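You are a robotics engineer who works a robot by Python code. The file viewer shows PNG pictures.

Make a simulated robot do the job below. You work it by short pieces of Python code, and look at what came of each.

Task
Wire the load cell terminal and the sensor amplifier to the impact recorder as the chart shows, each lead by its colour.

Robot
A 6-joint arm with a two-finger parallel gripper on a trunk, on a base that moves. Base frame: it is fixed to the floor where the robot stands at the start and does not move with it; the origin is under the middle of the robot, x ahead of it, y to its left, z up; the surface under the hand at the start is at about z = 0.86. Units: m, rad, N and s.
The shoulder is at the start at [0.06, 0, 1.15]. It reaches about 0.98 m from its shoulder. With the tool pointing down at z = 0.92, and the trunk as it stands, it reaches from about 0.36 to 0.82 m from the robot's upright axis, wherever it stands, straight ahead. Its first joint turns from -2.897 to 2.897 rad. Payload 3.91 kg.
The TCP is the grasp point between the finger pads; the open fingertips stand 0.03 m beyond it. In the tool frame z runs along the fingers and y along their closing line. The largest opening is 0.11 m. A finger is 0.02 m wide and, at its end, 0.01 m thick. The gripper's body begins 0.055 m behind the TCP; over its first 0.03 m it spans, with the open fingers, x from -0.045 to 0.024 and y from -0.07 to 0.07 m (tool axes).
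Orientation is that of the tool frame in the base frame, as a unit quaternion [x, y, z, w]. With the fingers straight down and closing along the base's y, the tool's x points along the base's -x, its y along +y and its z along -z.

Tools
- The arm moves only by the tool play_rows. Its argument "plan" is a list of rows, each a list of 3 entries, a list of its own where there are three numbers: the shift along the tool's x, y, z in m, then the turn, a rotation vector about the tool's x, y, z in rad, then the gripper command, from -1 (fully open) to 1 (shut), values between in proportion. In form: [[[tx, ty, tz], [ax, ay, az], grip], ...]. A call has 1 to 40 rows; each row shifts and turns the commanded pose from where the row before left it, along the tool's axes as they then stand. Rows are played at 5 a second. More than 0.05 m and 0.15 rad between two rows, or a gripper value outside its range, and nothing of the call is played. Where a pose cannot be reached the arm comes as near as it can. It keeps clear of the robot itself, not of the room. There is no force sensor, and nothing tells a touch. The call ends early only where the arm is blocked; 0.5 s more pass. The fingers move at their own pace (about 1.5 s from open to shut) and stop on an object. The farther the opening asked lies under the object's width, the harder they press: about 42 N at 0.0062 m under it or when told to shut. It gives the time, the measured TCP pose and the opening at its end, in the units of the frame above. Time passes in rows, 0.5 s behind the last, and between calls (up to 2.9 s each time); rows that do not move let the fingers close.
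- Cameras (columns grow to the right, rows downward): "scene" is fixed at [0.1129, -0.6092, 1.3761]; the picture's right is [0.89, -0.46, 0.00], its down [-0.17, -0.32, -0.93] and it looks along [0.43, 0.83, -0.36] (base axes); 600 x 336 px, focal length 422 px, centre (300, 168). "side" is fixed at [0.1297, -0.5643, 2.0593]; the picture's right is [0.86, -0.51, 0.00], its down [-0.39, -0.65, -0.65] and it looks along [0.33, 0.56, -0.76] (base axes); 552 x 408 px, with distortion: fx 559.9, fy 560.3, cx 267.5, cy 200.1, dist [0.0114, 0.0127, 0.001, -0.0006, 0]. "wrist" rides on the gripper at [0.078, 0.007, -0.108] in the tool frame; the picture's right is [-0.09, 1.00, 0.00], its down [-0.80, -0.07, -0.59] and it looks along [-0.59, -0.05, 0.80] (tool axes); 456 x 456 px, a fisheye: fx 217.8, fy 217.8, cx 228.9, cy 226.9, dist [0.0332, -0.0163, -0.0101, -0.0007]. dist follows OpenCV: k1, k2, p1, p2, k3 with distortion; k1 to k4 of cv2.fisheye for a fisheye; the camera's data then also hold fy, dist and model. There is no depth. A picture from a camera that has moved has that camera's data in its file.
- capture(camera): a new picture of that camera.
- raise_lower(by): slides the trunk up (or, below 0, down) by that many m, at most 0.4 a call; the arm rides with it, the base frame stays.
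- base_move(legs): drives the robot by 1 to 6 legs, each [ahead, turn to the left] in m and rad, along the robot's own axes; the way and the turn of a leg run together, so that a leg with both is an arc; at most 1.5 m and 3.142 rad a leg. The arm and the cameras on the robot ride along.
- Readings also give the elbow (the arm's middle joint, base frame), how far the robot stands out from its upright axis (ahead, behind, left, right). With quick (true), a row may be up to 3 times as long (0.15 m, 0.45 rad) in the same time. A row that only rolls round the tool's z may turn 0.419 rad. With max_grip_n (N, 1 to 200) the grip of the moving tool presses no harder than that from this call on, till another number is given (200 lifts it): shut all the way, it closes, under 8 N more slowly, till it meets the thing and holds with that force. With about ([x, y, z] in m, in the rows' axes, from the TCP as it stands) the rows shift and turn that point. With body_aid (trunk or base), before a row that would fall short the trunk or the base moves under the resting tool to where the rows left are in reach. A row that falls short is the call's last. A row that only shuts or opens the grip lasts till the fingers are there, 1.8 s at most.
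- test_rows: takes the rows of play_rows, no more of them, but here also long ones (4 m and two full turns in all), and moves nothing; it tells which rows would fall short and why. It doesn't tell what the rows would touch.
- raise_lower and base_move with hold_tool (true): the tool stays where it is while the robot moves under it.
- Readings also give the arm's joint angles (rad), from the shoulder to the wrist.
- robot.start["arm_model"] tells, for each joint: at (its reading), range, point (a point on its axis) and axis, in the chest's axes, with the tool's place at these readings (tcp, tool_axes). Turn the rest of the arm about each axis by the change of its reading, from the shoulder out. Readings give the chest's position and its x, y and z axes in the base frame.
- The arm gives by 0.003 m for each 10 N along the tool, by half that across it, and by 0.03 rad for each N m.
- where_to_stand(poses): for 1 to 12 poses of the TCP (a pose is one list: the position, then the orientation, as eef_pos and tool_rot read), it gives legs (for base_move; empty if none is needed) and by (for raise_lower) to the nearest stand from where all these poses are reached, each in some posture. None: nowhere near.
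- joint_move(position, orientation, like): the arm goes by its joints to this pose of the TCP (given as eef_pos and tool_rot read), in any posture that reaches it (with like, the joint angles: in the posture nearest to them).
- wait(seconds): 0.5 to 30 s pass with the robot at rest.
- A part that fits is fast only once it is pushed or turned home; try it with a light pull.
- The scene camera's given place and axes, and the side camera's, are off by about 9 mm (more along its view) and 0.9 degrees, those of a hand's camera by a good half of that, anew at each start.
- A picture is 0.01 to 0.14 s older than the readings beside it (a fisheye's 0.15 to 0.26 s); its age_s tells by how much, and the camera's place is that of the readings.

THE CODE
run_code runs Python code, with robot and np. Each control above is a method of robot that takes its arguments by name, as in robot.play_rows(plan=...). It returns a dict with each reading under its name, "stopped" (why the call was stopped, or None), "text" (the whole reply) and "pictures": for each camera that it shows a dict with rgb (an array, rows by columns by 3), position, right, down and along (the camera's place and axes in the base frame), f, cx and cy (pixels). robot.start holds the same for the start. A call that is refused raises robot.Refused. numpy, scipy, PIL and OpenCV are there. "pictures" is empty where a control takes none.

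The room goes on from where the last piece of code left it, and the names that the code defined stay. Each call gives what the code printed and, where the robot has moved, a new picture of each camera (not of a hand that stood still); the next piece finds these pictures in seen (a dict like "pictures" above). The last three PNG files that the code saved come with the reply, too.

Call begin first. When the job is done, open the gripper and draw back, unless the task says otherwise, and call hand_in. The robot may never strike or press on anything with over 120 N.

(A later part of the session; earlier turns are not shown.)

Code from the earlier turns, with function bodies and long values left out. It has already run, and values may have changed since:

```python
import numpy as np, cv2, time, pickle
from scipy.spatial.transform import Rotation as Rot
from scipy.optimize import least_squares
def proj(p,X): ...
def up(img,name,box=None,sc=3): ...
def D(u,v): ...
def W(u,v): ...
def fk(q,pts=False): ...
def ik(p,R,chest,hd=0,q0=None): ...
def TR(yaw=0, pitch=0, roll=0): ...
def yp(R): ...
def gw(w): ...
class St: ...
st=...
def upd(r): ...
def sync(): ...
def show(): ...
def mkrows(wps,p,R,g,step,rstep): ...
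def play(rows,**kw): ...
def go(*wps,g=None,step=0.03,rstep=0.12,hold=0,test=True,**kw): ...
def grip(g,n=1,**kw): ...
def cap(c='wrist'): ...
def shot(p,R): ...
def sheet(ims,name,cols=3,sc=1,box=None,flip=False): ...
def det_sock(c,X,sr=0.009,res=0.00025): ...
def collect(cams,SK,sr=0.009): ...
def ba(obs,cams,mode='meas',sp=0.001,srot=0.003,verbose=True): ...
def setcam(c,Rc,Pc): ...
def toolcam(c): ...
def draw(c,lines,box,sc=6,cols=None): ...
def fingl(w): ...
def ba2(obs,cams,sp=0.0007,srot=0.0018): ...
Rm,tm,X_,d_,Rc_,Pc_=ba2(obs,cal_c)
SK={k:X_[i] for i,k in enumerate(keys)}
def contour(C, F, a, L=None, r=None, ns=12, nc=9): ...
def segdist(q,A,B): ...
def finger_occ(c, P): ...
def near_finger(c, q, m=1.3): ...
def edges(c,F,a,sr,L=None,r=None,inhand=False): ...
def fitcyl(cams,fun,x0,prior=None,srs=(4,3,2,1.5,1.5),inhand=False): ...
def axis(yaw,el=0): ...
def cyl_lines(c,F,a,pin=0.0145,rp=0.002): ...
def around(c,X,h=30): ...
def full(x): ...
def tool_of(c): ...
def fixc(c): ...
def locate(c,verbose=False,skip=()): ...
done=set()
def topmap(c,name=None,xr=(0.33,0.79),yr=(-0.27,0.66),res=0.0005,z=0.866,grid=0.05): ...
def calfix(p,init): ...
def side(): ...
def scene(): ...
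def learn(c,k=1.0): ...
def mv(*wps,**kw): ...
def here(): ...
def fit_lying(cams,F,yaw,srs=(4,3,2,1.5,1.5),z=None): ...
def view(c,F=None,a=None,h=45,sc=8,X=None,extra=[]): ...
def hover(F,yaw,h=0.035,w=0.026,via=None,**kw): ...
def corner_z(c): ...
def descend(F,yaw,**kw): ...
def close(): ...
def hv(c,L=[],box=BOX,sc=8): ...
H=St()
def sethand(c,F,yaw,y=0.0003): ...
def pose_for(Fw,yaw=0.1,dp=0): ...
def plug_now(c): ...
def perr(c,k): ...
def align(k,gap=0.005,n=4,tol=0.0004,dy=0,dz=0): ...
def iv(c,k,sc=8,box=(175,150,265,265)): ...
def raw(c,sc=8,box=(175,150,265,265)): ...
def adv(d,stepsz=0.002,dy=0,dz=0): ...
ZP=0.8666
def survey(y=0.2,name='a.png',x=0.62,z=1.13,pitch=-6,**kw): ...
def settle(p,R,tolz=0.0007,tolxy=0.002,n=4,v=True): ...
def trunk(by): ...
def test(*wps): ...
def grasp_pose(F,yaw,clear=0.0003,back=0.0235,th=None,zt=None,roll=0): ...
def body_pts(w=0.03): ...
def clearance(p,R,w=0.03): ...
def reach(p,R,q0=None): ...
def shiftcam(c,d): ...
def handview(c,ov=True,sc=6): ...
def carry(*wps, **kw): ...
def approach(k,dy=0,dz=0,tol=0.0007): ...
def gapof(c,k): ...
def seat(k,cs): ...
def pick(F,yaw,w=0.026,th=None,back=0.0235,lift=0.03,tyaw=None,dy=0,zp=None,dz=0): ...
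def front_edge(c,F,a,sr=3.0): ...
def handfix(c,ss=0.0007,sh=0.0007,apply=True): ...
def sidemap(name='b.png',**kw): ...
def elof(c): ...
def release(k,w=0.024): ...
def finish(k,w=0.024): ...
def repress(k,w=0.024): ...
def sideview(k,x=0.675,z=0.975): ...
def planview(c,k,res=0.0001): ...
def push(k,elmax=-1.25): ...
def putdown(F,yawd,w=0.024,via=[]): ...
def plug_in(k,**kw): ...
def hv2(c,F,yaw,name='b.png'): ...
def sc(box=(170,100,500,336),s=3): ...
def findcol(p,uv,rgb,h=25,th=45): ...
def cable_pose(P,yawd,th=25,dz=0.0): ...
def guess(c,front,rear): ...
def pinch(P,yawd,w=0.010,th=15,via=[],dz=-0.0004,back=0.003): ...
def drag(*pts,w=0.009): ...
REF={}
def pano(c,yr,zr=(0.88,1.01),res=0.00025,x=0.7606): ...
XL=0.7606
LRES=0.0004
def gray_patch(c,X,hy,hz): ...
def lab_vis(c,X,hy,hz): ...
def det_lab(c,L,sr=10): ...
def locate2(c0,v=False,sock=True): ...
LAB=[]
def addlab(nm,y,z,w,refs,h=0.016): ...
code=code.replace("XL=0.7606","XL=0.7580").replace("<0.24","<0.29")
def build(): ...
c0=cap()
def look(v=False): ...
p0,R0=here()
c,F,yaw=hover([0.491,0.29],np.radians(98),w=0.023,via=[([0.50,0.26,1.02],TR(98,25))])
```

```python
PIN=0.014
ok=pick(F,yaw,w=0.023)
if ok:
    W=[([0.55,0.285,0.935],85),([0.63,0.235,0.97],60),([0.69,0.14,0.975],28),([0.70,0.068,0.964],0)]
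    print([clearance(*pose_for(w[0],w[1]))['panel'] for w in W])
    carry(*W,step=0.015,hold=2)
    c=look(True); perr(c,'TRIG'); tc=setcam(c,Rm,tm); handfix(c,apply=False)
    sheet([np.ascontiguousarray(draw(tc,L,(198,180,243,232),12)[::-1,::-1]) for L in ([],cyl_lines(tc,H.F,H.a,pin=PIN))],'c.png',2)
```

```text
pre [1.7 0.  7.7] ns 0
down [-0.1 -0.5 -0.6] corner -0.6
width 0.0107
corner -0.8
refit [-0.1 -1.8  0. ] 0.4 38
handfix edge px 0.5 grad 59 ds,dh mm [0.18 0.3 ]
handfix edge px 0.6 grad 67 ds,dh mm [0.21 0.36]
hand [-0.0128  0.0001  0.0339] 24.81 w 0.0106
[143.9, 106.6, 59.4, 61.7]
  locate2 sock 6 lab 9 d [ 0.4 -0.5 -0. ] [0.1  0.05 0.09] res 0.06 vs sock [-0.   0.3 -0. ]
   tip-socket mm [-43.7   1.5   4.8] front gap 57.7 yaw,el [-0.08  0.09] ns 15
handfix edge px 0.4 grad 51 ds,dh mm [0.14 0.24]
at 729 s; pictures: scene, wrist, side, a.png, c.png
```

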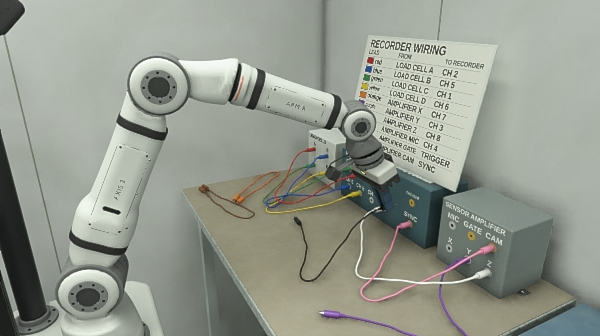

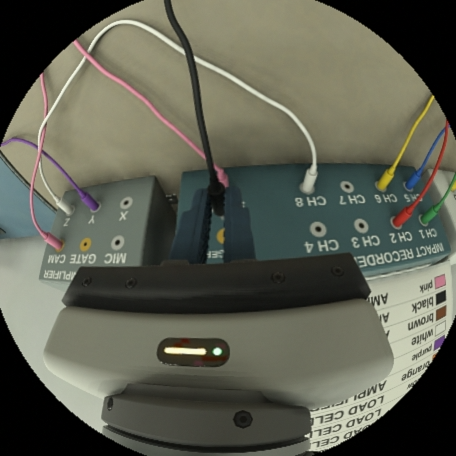

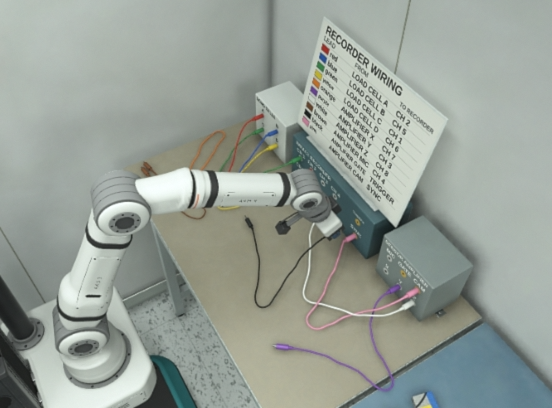

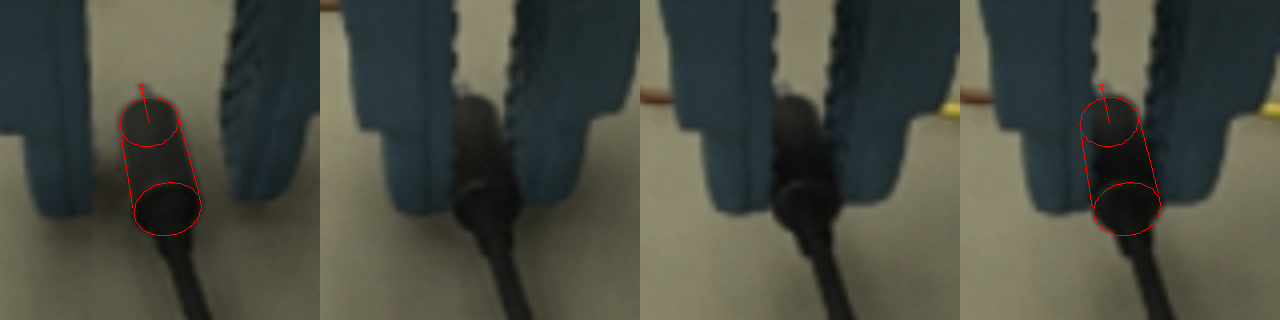

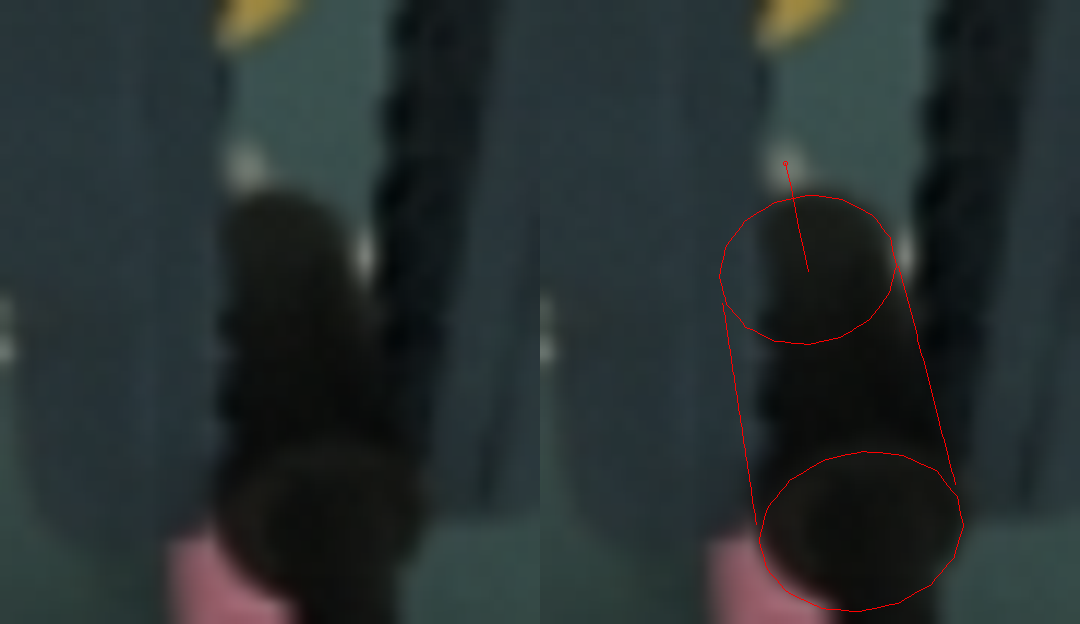

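```python
handfix(c); learn(c)
c=plug_in('TRIG',tol=0.0005); print(done)
if 'TRIG' in done: c=survey(0.2,x=0.60,z=1.08,res=0.0005,yr=(-0.2,0.45))
```

```text
handfix edge px 0.4 grad 51 ds,dh mm [0.14 0.24]
   tip-socket mm [-17.3   0.4  -1.1] front gap 31.3 yaw,el [-0.12 -0.31] ns 23
   tip-socket mm [-12.2  -1.4   0.9] front gap 26.2 yaw,el [0.38 0.15] ns 26
   tip-socket mm [-8.  -0.2 -0.7] front gap 22.0 yaw,el [0.37 0.14] ns 26
   tip-socket mm [-3.2 -1.7  0.6] front gap 17.2 yaw,el [-0.07 -0.22] ns 28
   tip-socket mm [-1.9 -0.4  0.5] front gap 15.9 yaw,el [ 0.03 -0.11] ns 28
   tip-socket mm [-2.1  0.3  0.6] front gap 16.1 yaw,el [ 0.04 -0.07] ns 28
   tip-socket mm [-2.2  0.3 -0.6] front gap 16.2 yaw,el [0.04 0.21] ns 28
  cmd 6.2 depth 2.0 gap 12.0 y 0.2 z -0.9 el 0.36
  cmd 10.2 depth 5.3 gap 8.7 y -0.0 z -0.3 el 0.37
  cmd 19.9 depth 10.7 gap 3.3 y -0.0 z -0.3 el -0.14
  cmd 21.9 depth 13.6 gap 0.4 y 0.0 z -0.3 el -0.03
  cmd 23.9 depth 14.4 gap -0.4 y 0.0 z -0.3 el -0.29
  cmd 25.9 depth 14.5 gap -0.5 y 0.0 z -0.4 el -0.56
  cmd 27.9 depth 14.5 gap -0.5 y 0.0 z -0.4 el -0.85
  cmd 29.9 depth 14.5 gap -0.5 y 0.1 z -0.4 el -1.11
home gap -0.5 w 0.0106
pull: moved -0.0 el 0.24
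re-press -0.0 el -0.88
more -0.0 el -1.27
relax -0.1 el -0.25
seat offset mm 0.02 75
{'B', 'CAM', 'SYNC', 'CH1', 'Z', 'CH6', 'TRIG', 'D', 'CH5', 'CH2', 'CH8', 'C', 'A', 'Y'}
at 749 s; pictures: scene, wrist, side, c.png, a.png
```

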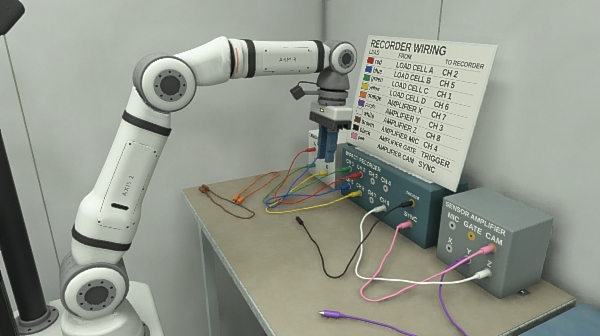

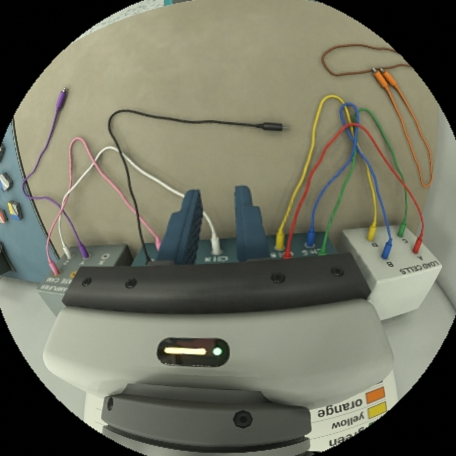

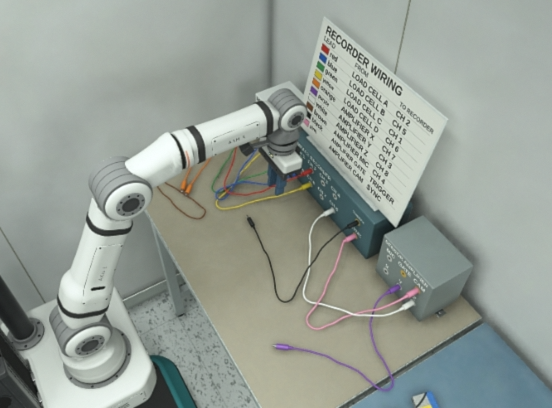

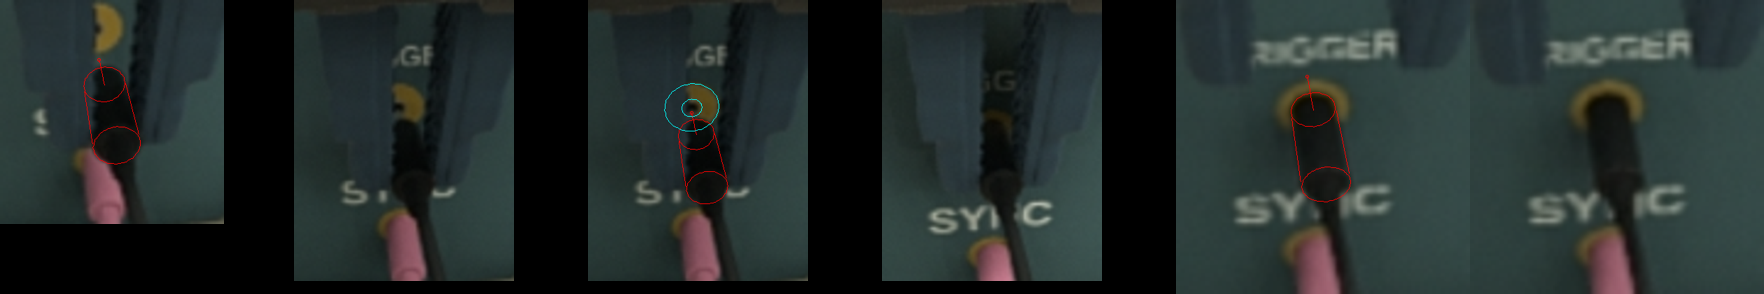

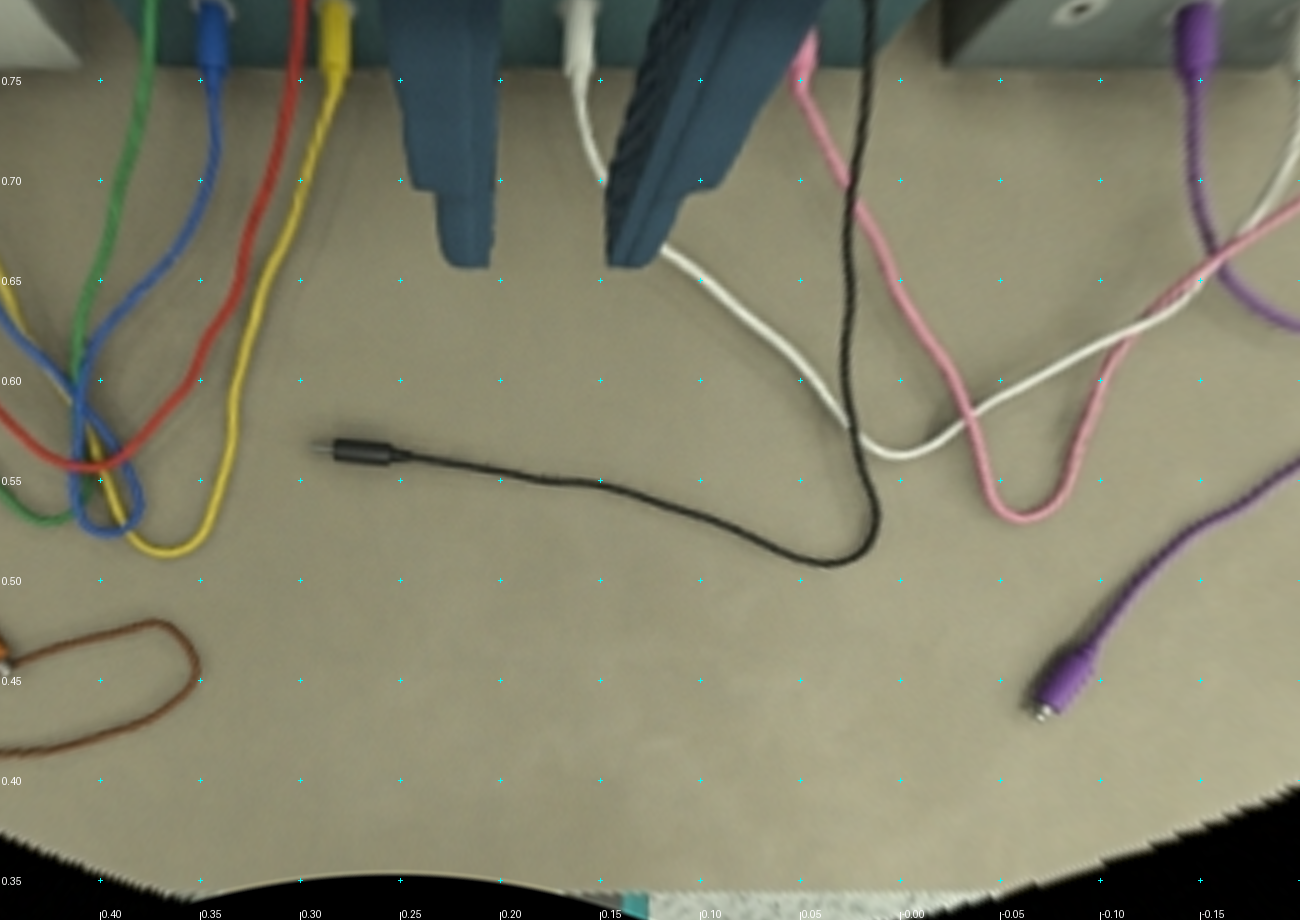

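```python
c,F,yaw=hover([0.565,0.283],np.radians(88),w=0.023,via=[([0.56,0.25,1.02],TR(88,25))]); hv2(c,F,yaw)
ok=pick(F,yaw,w=0.023)
if ok:
    W=[([0.61,0.25,0.96],68),([0.665,0.14,1.02],35),([0.68,0.02,1.03],0),([0.69,-0.08,1.0],-10),([0.70,-0.107,0.964],0)]
    print([clearance(*pose_for(w[0],w[1]))['panel'] for w in W])
    carry(*W,step=0.015,hold=2)
    c=look(True); perr(c,'GATE'); tc=setcam(c,Rm,tm); handfix(c,apply=False)
    sheet([np.ascontiguousarray(draw(tc,L,(198,180,243,232),12)[::-1,::-1]) for L in ([],cyl_lines(tc,H.F,H.a,pin=PIN))],'c.png',2)
```

```text
locate2 sock 1 lab 1 d [ 0.7 -0.8 -1.8] [-0.01  0.01 -0.  ] res 0.06 vs sock [ 0.8  0.2 -0.6]
plug [0.5654 0.2815 0.8666] 84.3 n 37 med 0.08 shift [ 0.4 -1.5  0. ]
pre [ 1.6 -0.5  7.4] ns 1
down [-1.3  0.1 -0.2] corner -0.2
width 0.0104
  locate2 sock 0 lab 1 d [ 0.1 -0.5 -1.5] [ 0.    0.01 -0.  ] res 0.01 vs sock [ 0.1 -0.5 -1.5]
corner -0.2
refit [0.1 0.3 0. ] 0.2 39
handfix edge px 0.0 grad 48 ds,dh mm [0. 0.]
handfix edge px 0.0 grad 54 ds,dh mm [0. 0.]
hand [-0.0136  0.0001  0.0348] 24.91 w 0.0104
[123.1, 117.7, 124.9, 68.4, 62.8]
  locate2 sock 5 lab 4 d [ 0.3 -0.9 -1.1] [ 0.01  0.01 -0.02] res 0.03 vs sock [ 0.  -0.  -0.1]
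   tip-socket mm [-45.2   0.4   2.2] front gap 59.2 yaw,el [-0.46 -0.  ] ns 9
handfix edge px -0.1 grad 52 ds,dh mm [-0.04 -0.06]
at 765 s; pictures: scene, wrist, side, b.png, a.png, c.png
```

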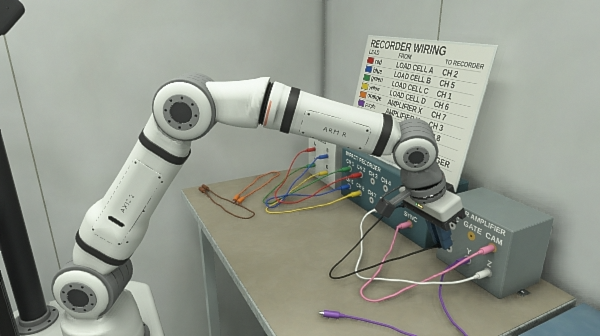

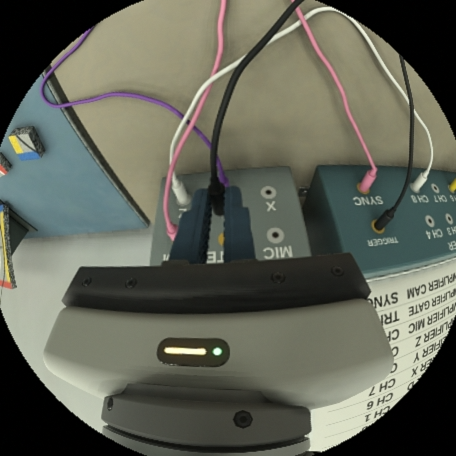

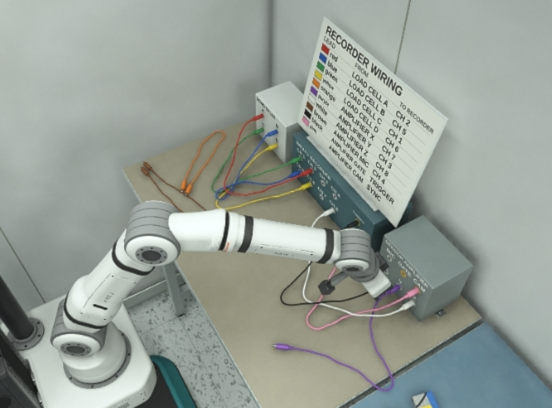

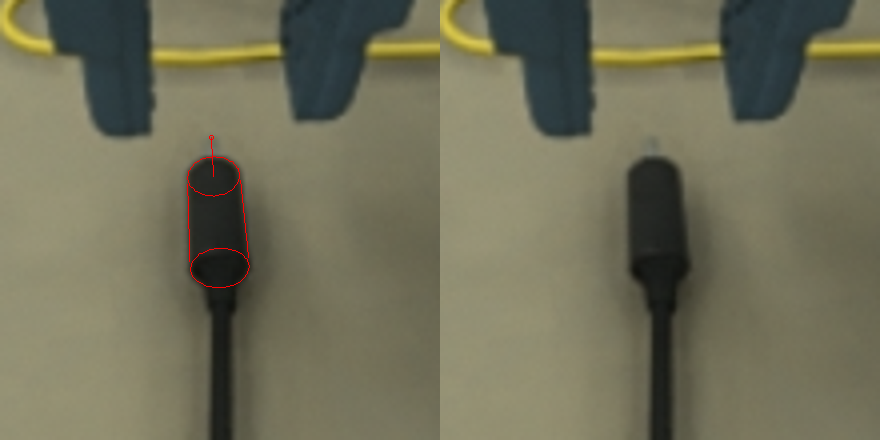

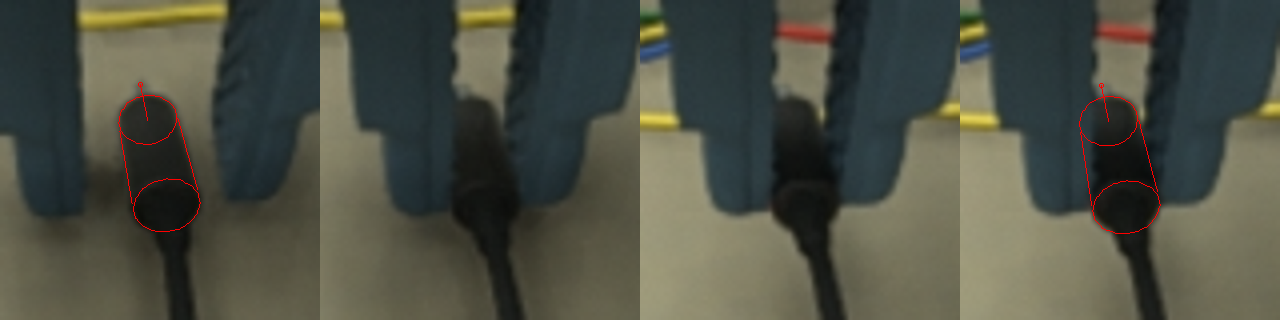

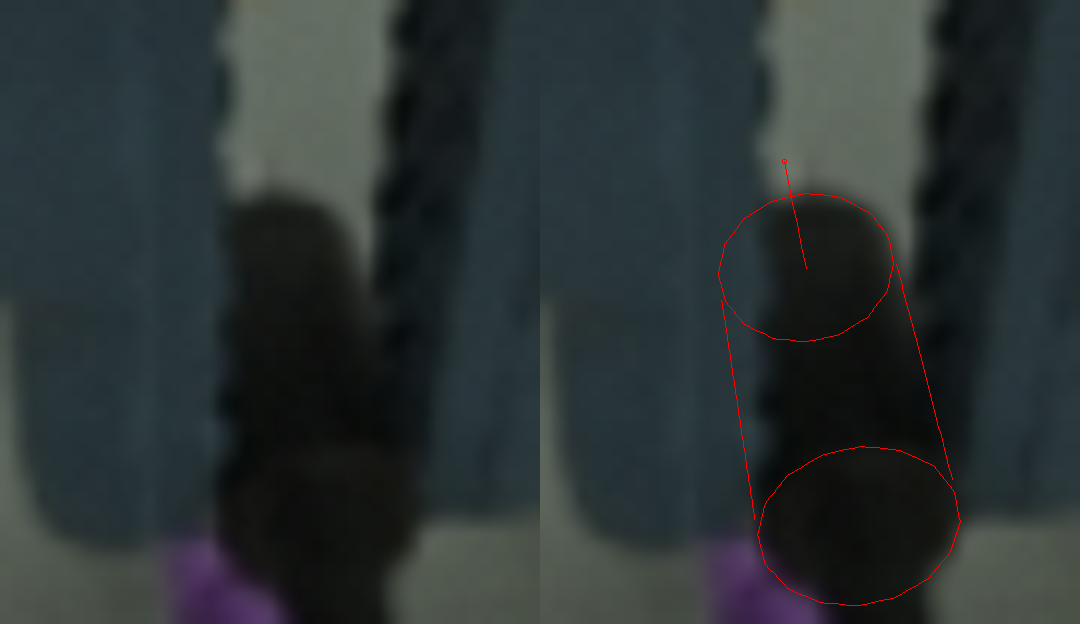

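```python
learn(c)
c=plug_in('GATE',tol=0.0005); print(done)
if 'GATE' in done:
    c=survey(0.0,name='b.png',x=0.60,z=1.10,res=0.0006,yr=(-0.33,0.35))
    c=survey(0.48,x=0.52,z=1.08,res=0.0004,yr=(0.25,0.68))
```

```text
tip-socket mm [-18.5  -0.7   1.3] front gap 32.5 yaw,el [ 0.04 -0.07] ns 10
   tip-socket mm [-12.3   0.2   0.1] front gap 26.3 yaw,el [ 0.51 -0.09] ns 11
   tip-socket mm [-7.3 -0.2  0.1] front gap 21.3 yaw,el [ 0.01 -0.14] ns 11
   tip-socket mm [-3.2  0.7 -1.2] front gap 17.2 yaw,el [ 0.01 -0.05] ns 11
   tip-socket mm [-2.7 -0.4 -0.9] front gap 16.7 yaw,el [ 0.03 -0.13] ns 11
   tip-socket mm [-2.4 -0.2  0. ] front gap 16.4 yaw,el [0.3  0.27] ns 11
  cmd 6.4 depth 3.5 gap 10.5 y 0.2 z 0.4 el 0.04
  cmd 10.4 depth 5.4 gap 8.6 y 0.1 z 0.4 el -0.07
  cmd 20.0 depth 13.6 gap 0.4 y 0.2 z 0.2 el -0.56
  cmd 22.0 depth 14.4 gap -0.4 y 0.2 z 0.0 el -0.69
  cmd 24.0 depth 14.2 gap -0.2 y 0.2 z 0.1 el -0.93
  cmd 26.0 depth 14.5 gap -0.5 y 0.2 z -0.2 el -1.19
  cmd 28.0 depth 14.4 gap -0.4 y 0.2 z -0.2 el -1.55
home gap -0.4 w 0.0105
pull: moved 0.2 el 0.14
re-press -0.2 el -1.47
relax 0.2 el -0.1
seat offset mm 0.38 76
{'B', 'CAM', 'SYNC', 'CH1', 'Z', 'CH6', 'TRIG', 'D', 'CH5', 'CH2', 'CH8', 'GATE', 'C', 'A', 'Y'}
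at 787 s; pictures: scene, wrist, side, c.png, b.png, a.png
```

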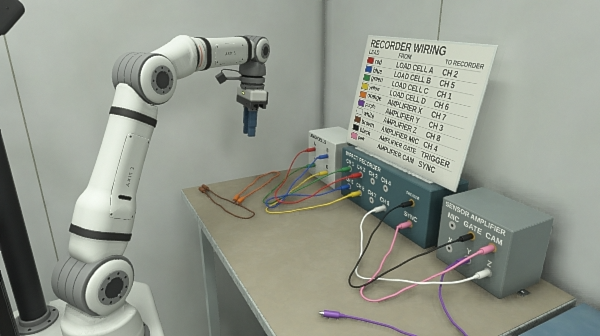

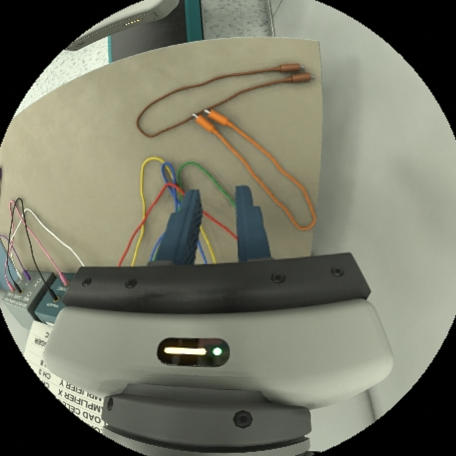

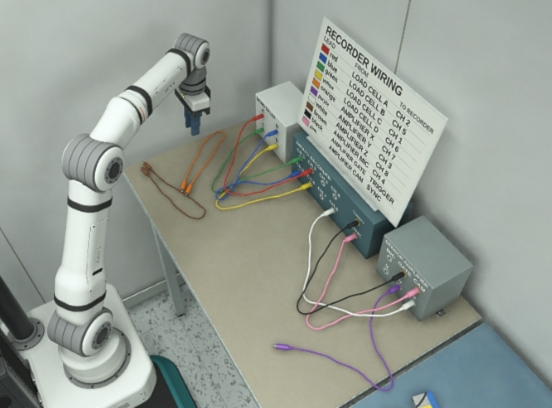

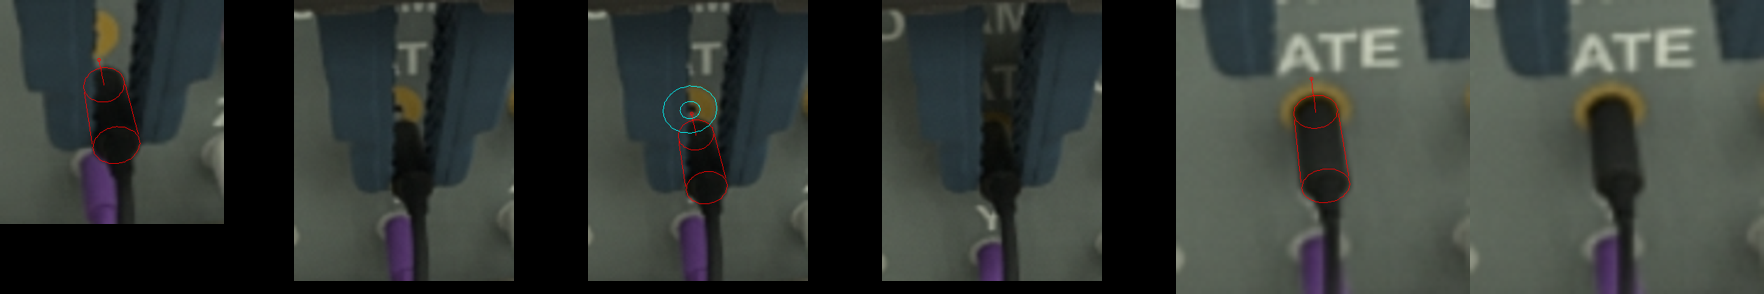

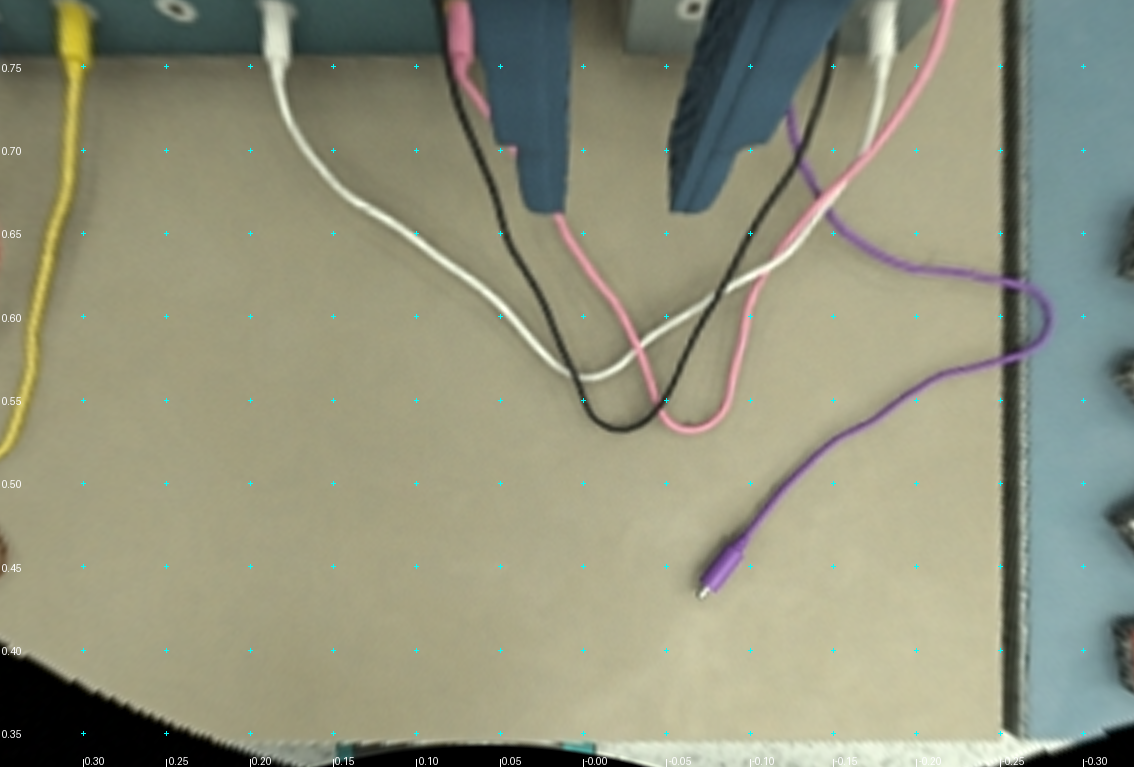

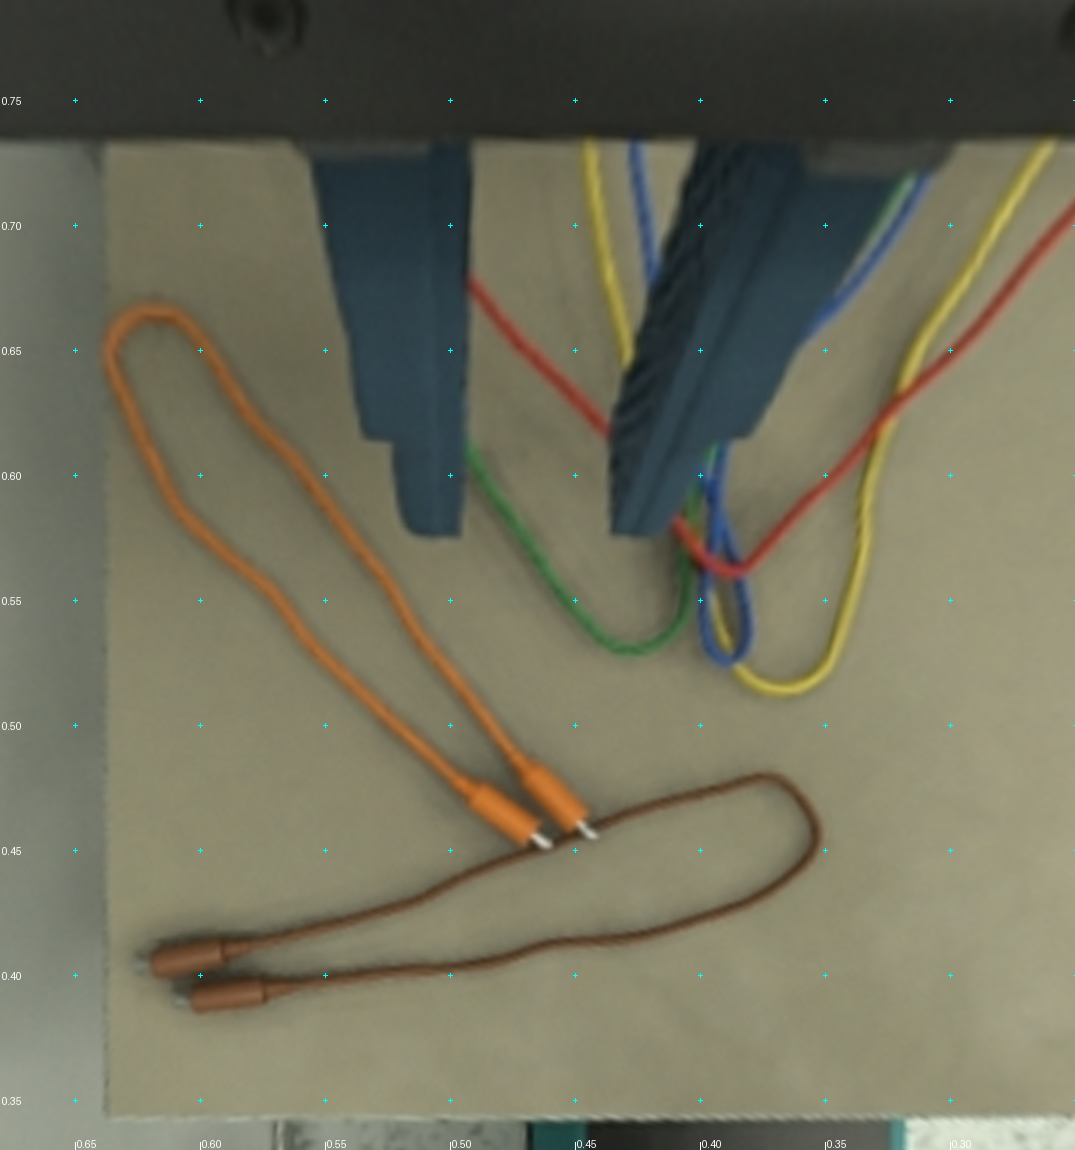

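```python
PIN=0.010
Fm=np.array([0.457,0.454,ZP]); yw=np.radians(-133.5); p,R=grasp_pose(Fm,yw); print(reach(p,R),clearance(p,R,0.04),clearance(p+[0,0,0.3],R,0.04))
for q in ([0.50,0.48,1.05],[0.52,0.50,1.17],[0.48,0.3,1.17],[0.47,0.15,1.1],[0.47,0.05,0.98],[0.47,-0.03,0.90]):
    print(q,reach(np.array(q),TR(-133,25),[0,0.5,0,1.5,0,1.4,2]),reach(np.array(q),TR(-90,25),[0,0.5,0,1.5,0,1.4,2]))
```

```text
(array([-0.65,  0.54,  0.  ,  1.54, -0.07,  1.49,  3.  ]), np.float64(0.9)) {'panel': 145.2, 'wall': 121, 'camz': 76} {'panel': 236.1, 'wall': 121, 'camz': 376}
[0.5, 0.48, 1.05] (array([-0.64,  0.52,  0.  ,  1.14, -0.08,  1.91,  2.95]), np.float64(0.0)) (array([-0.73,  0.43,  0.  ,  1.28, -0.32,  1.73,  2.3 ]), np.float64(0.0))
[0.52, 0.5, 1.17] (array([-0.64,  0.49,  0.  ,  0.93, -0.09,  2.01,  2.94]), np.float64(60.1)) (array([-0.73,  0.51,  0.  ,  0.85, -0.37,  2.01,  2.18]), np.float64(20.4))
[0.48, 0.3, 1.17] (array([-0.37,  0.22,  0.  ,  1.28, -0.21,  2.01,  2.63]), np.float64(11.9)) (array([-0.46,  0.12,  0.  ,  1.39, -0.4 ,  1.82,  1.97]), np.float64(0.0))
[0.47, 0.15, 1.1] (array([-0.06,  0.11,  0.  ,  1.59, -0.3 ,  1.76,  2.38]), np.float64(0.0)) (array([-0.13, -0.03,  0.  ,  1.75, -0.43,  1.49,  1.76]), np.float64(0.0))
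[0.47, 0.05, 0.98] (array([ 0.16,  0.18,  0.  ,  1.83, -0.36,  1.4 ,  2.28]), np.float64(0.0)) (array([ 0.12,  0.03,  0.  ,  2.01, -0.49,  1.1 ,  1.68]), np.float64(0.0))
[0.47, -0.03, 0.9] (array([ 0.32,  0.3 ,  0.  ,  1.9 , -0.43,  1.17,  2.22]), np.float64(0.0)) (array([ 0.31,  0.16,  0.  ,  2.09, -0.57,  0.83,  1.64]), np.float64(0.0))
at 787 s; pictures: none, as the robot has not moved
```

```python
yw=np.radians(-129.5); p,R=grasp_pose(Fm,yw,clear=0)
mv(([0.50,0.48,1.04],TR(-70,15)),(p+[0,0,0.10],R),(p+[0,0,0.035],R),g=gw(0.040),hold=2); c=look(True); learn(c); show()
topmap(c,'a.png',xr=(0.42,0.54),yr=(0.40,0.54),res=0.0002,z=ZP,grid=0.01)
```

```text
t 791.9 p [0.4741 0.4761 0.928 ] ypr [-129.28   24.96   -0.46] w 0.0404 q [-0.674, 0.506, 0.0, 1.492, -0.084, 1.573, 2.943] cmd-meas [11.7  3.6  3.9]
at 792 s; pictures: scene, wrist, side, a.png
```

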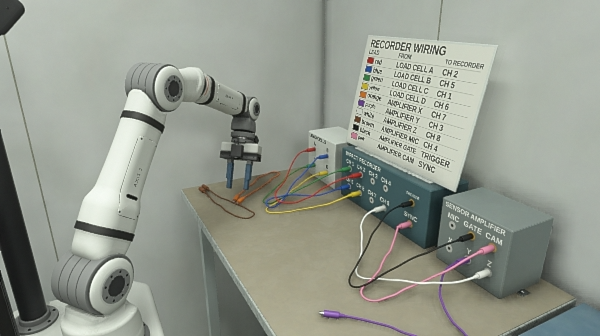

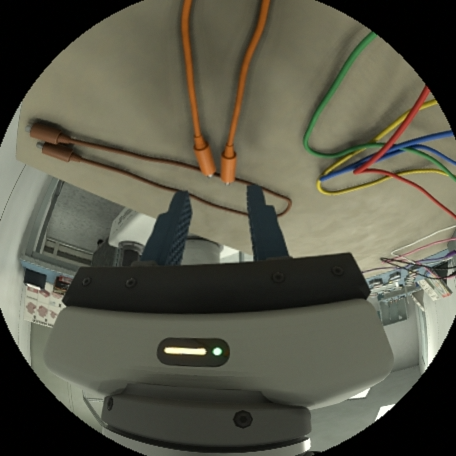

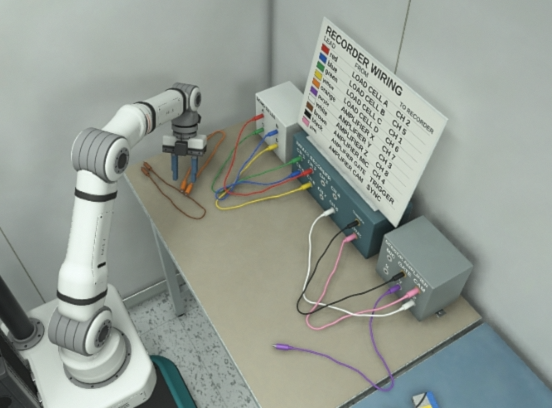

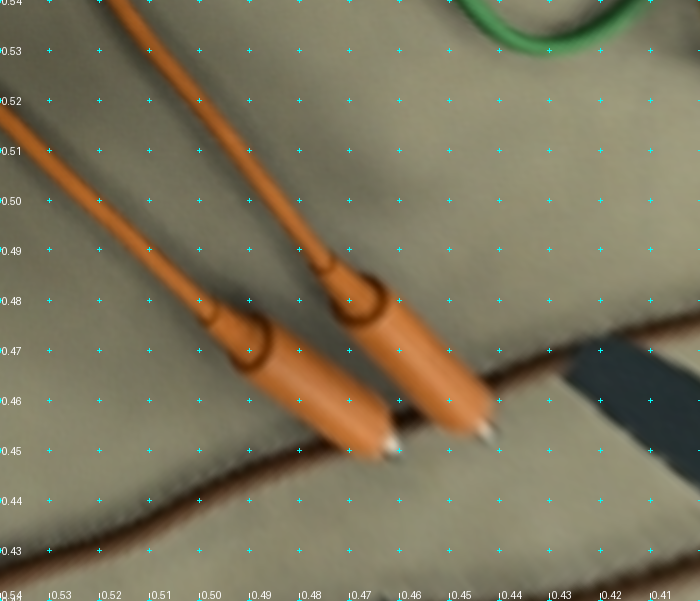

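```python
Fm2=Fm+axis(yw+np.pi/2)*(-0.0010); p,R=grasp_pose(Fm2,yw,clear=0.0018)
mv((p+[0,0,0.02],R,0.01),(p+[0,0,0.008],R,0.006),g=gw(0.042),hold=2); c=look(); learn(c,0.7); ca=c
mv((p,R,0.004),hold=2); cb=look(); print(((tool_of(cb)[0]-p)*1000).round(1))
cc=close()
p1,R1=here(); mv((p1+[0,0,0.03],R1,0.008),hold=2); cd=look(); print(st.r['gripper_width'])
sheet([raw(x,3,(140,120,300,250)) for x in (ca,cb,cc,cd)],'a.png',4)
```

```text
[-0.1  1.3  0.3]
width 0.0226
0.0226
at 802 s; pictures: scene, wrist, side, a.png
```

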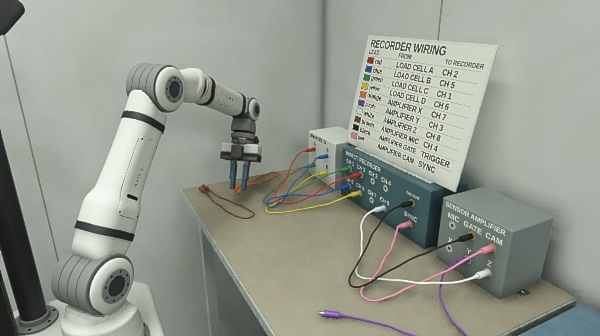

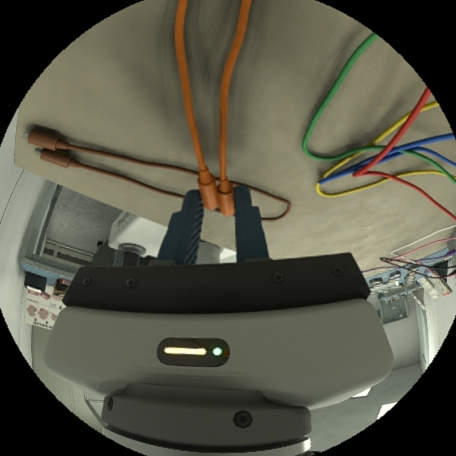

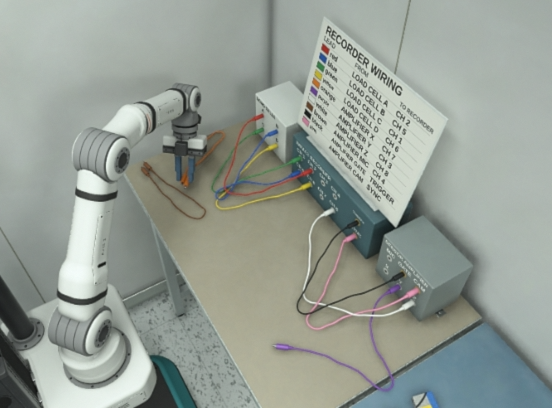

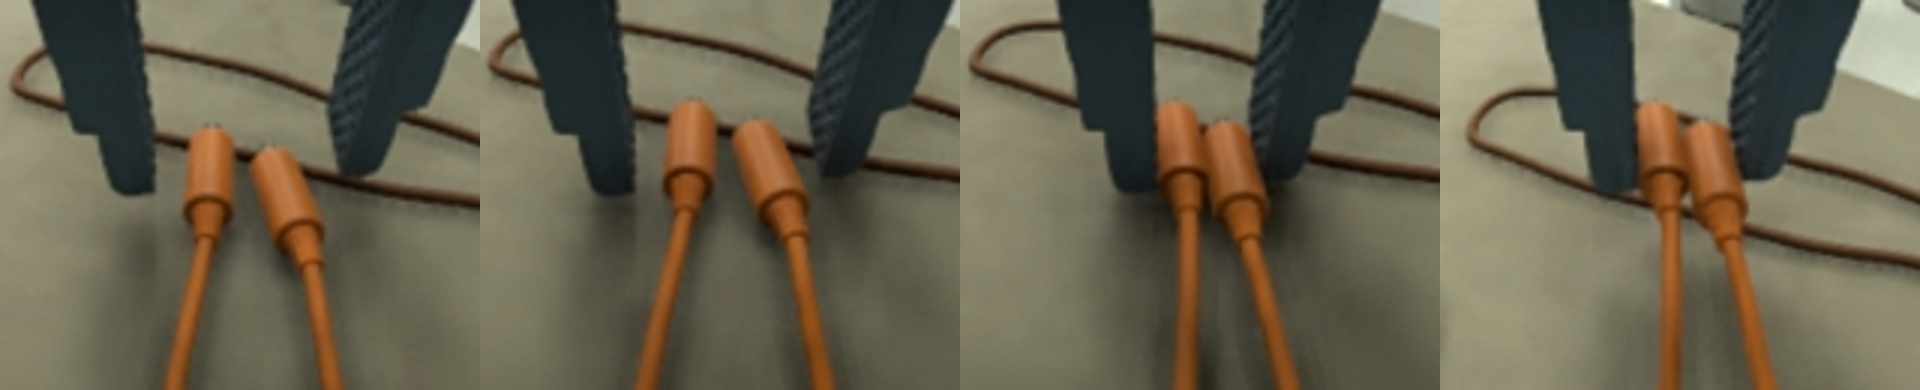

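```python
W=[([0.47,0.47,1.02],TR(-129,25)),([0.455,0.45,1.10],TR(-120,22)),([0.445,0.42,1.15],TR(-100,17))]
for w in W: print(reach(np.array(w[0]),w[1],[0,0.5,0,1.5,0,1.4,2]))
mv(*W,step=0.015,rstep=0.08,hold=3); print(st.r['gripper_width'])
s=scene(); up(s['rgb'],'a.png',(150,60,420,260),5)
```

```text
(array([-0.67,  0.43,  0.  ,  1.36, -0.1 ,  1.78,  2.92]), np.float64(0.0))
(array([-0.67,  0.32,  0.  ,  1.29, -0.14,  1.88,  2.75]), np.float64(0.0))
(array([-0.66,  0.19,  0.  ,  1.32, -0.2 ,  1.85,  2.37]), np.float64(0.0))
0.0226
at 809 s; pictures: scene, wrist, side, a.png
```

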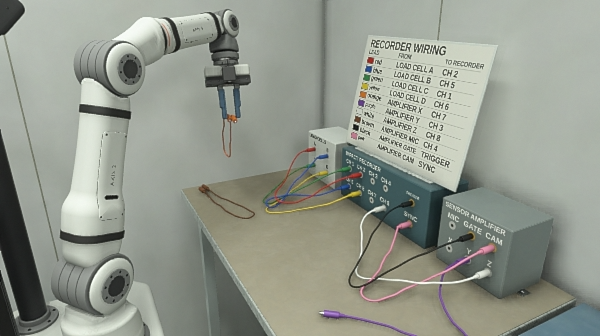

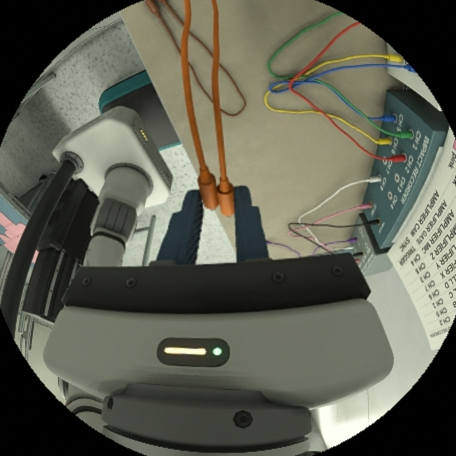

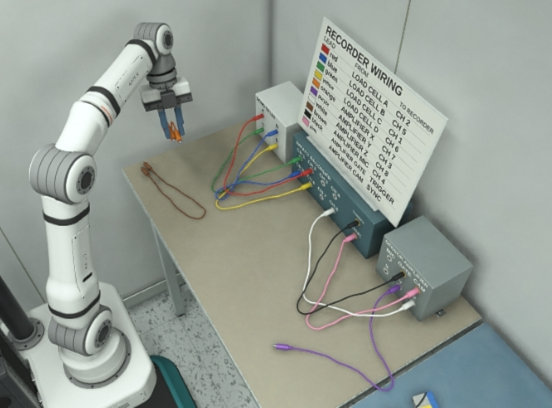

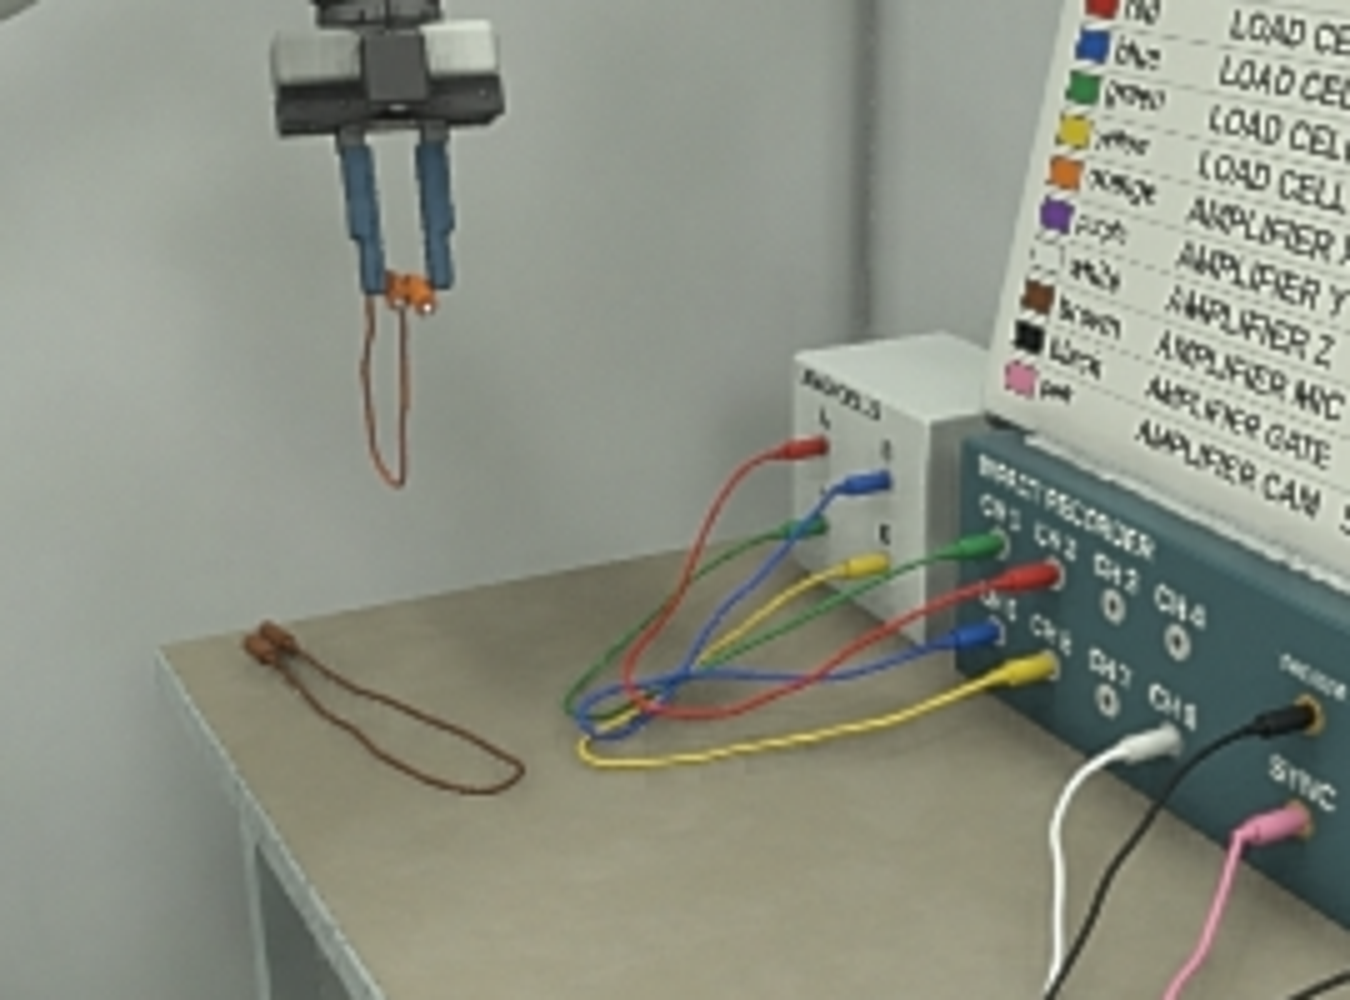

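```python
yw=np.radians(-90); p,R=grasp_pose(np.array([0.455,0.025,ZP]),yw,clear=0.0022)
mv(([0.45,0.25,1.14],TR(-92,20)),([0.455,0.085,1.10],R),([0.455,0.07,1.0],R),(p+[0,0,0.03],R),step=0.015,rstep=0.08,hold=2); c=look(True); learn(c)
mv((p+[0,0,0.006],R,0.008),hold=1); c=look(); learn(c,0.7); mv((p,R,0.004),hold=2); c=look(); print(((tool_of(c)[0]-p)*1000).round(1),st.r['gripper_width'])
grip(gw(0.040)); play([[[0,0,0],[0,0,0],st.g]]*2); p1,R1=here(); mv((p1+[0,0,0.02],R1,0.008),(p1+[0,0,0.06],R1),hold=2); c=look(); learn(c)
topmap(c,'b.png',xr=(0.39,0.53),yr=(-0.01,0.16),res=0.0002,z=0.865,grid=0.01)
c=survey(0.12,x=0.52,z=1.06,res=0.0005,yr=(-0.15,0.42))
```

```text
[-0.8 -0.5 -0. ] 0.0226
at 828 s; pictures: scene, wrist, side, b.png, a.png
```

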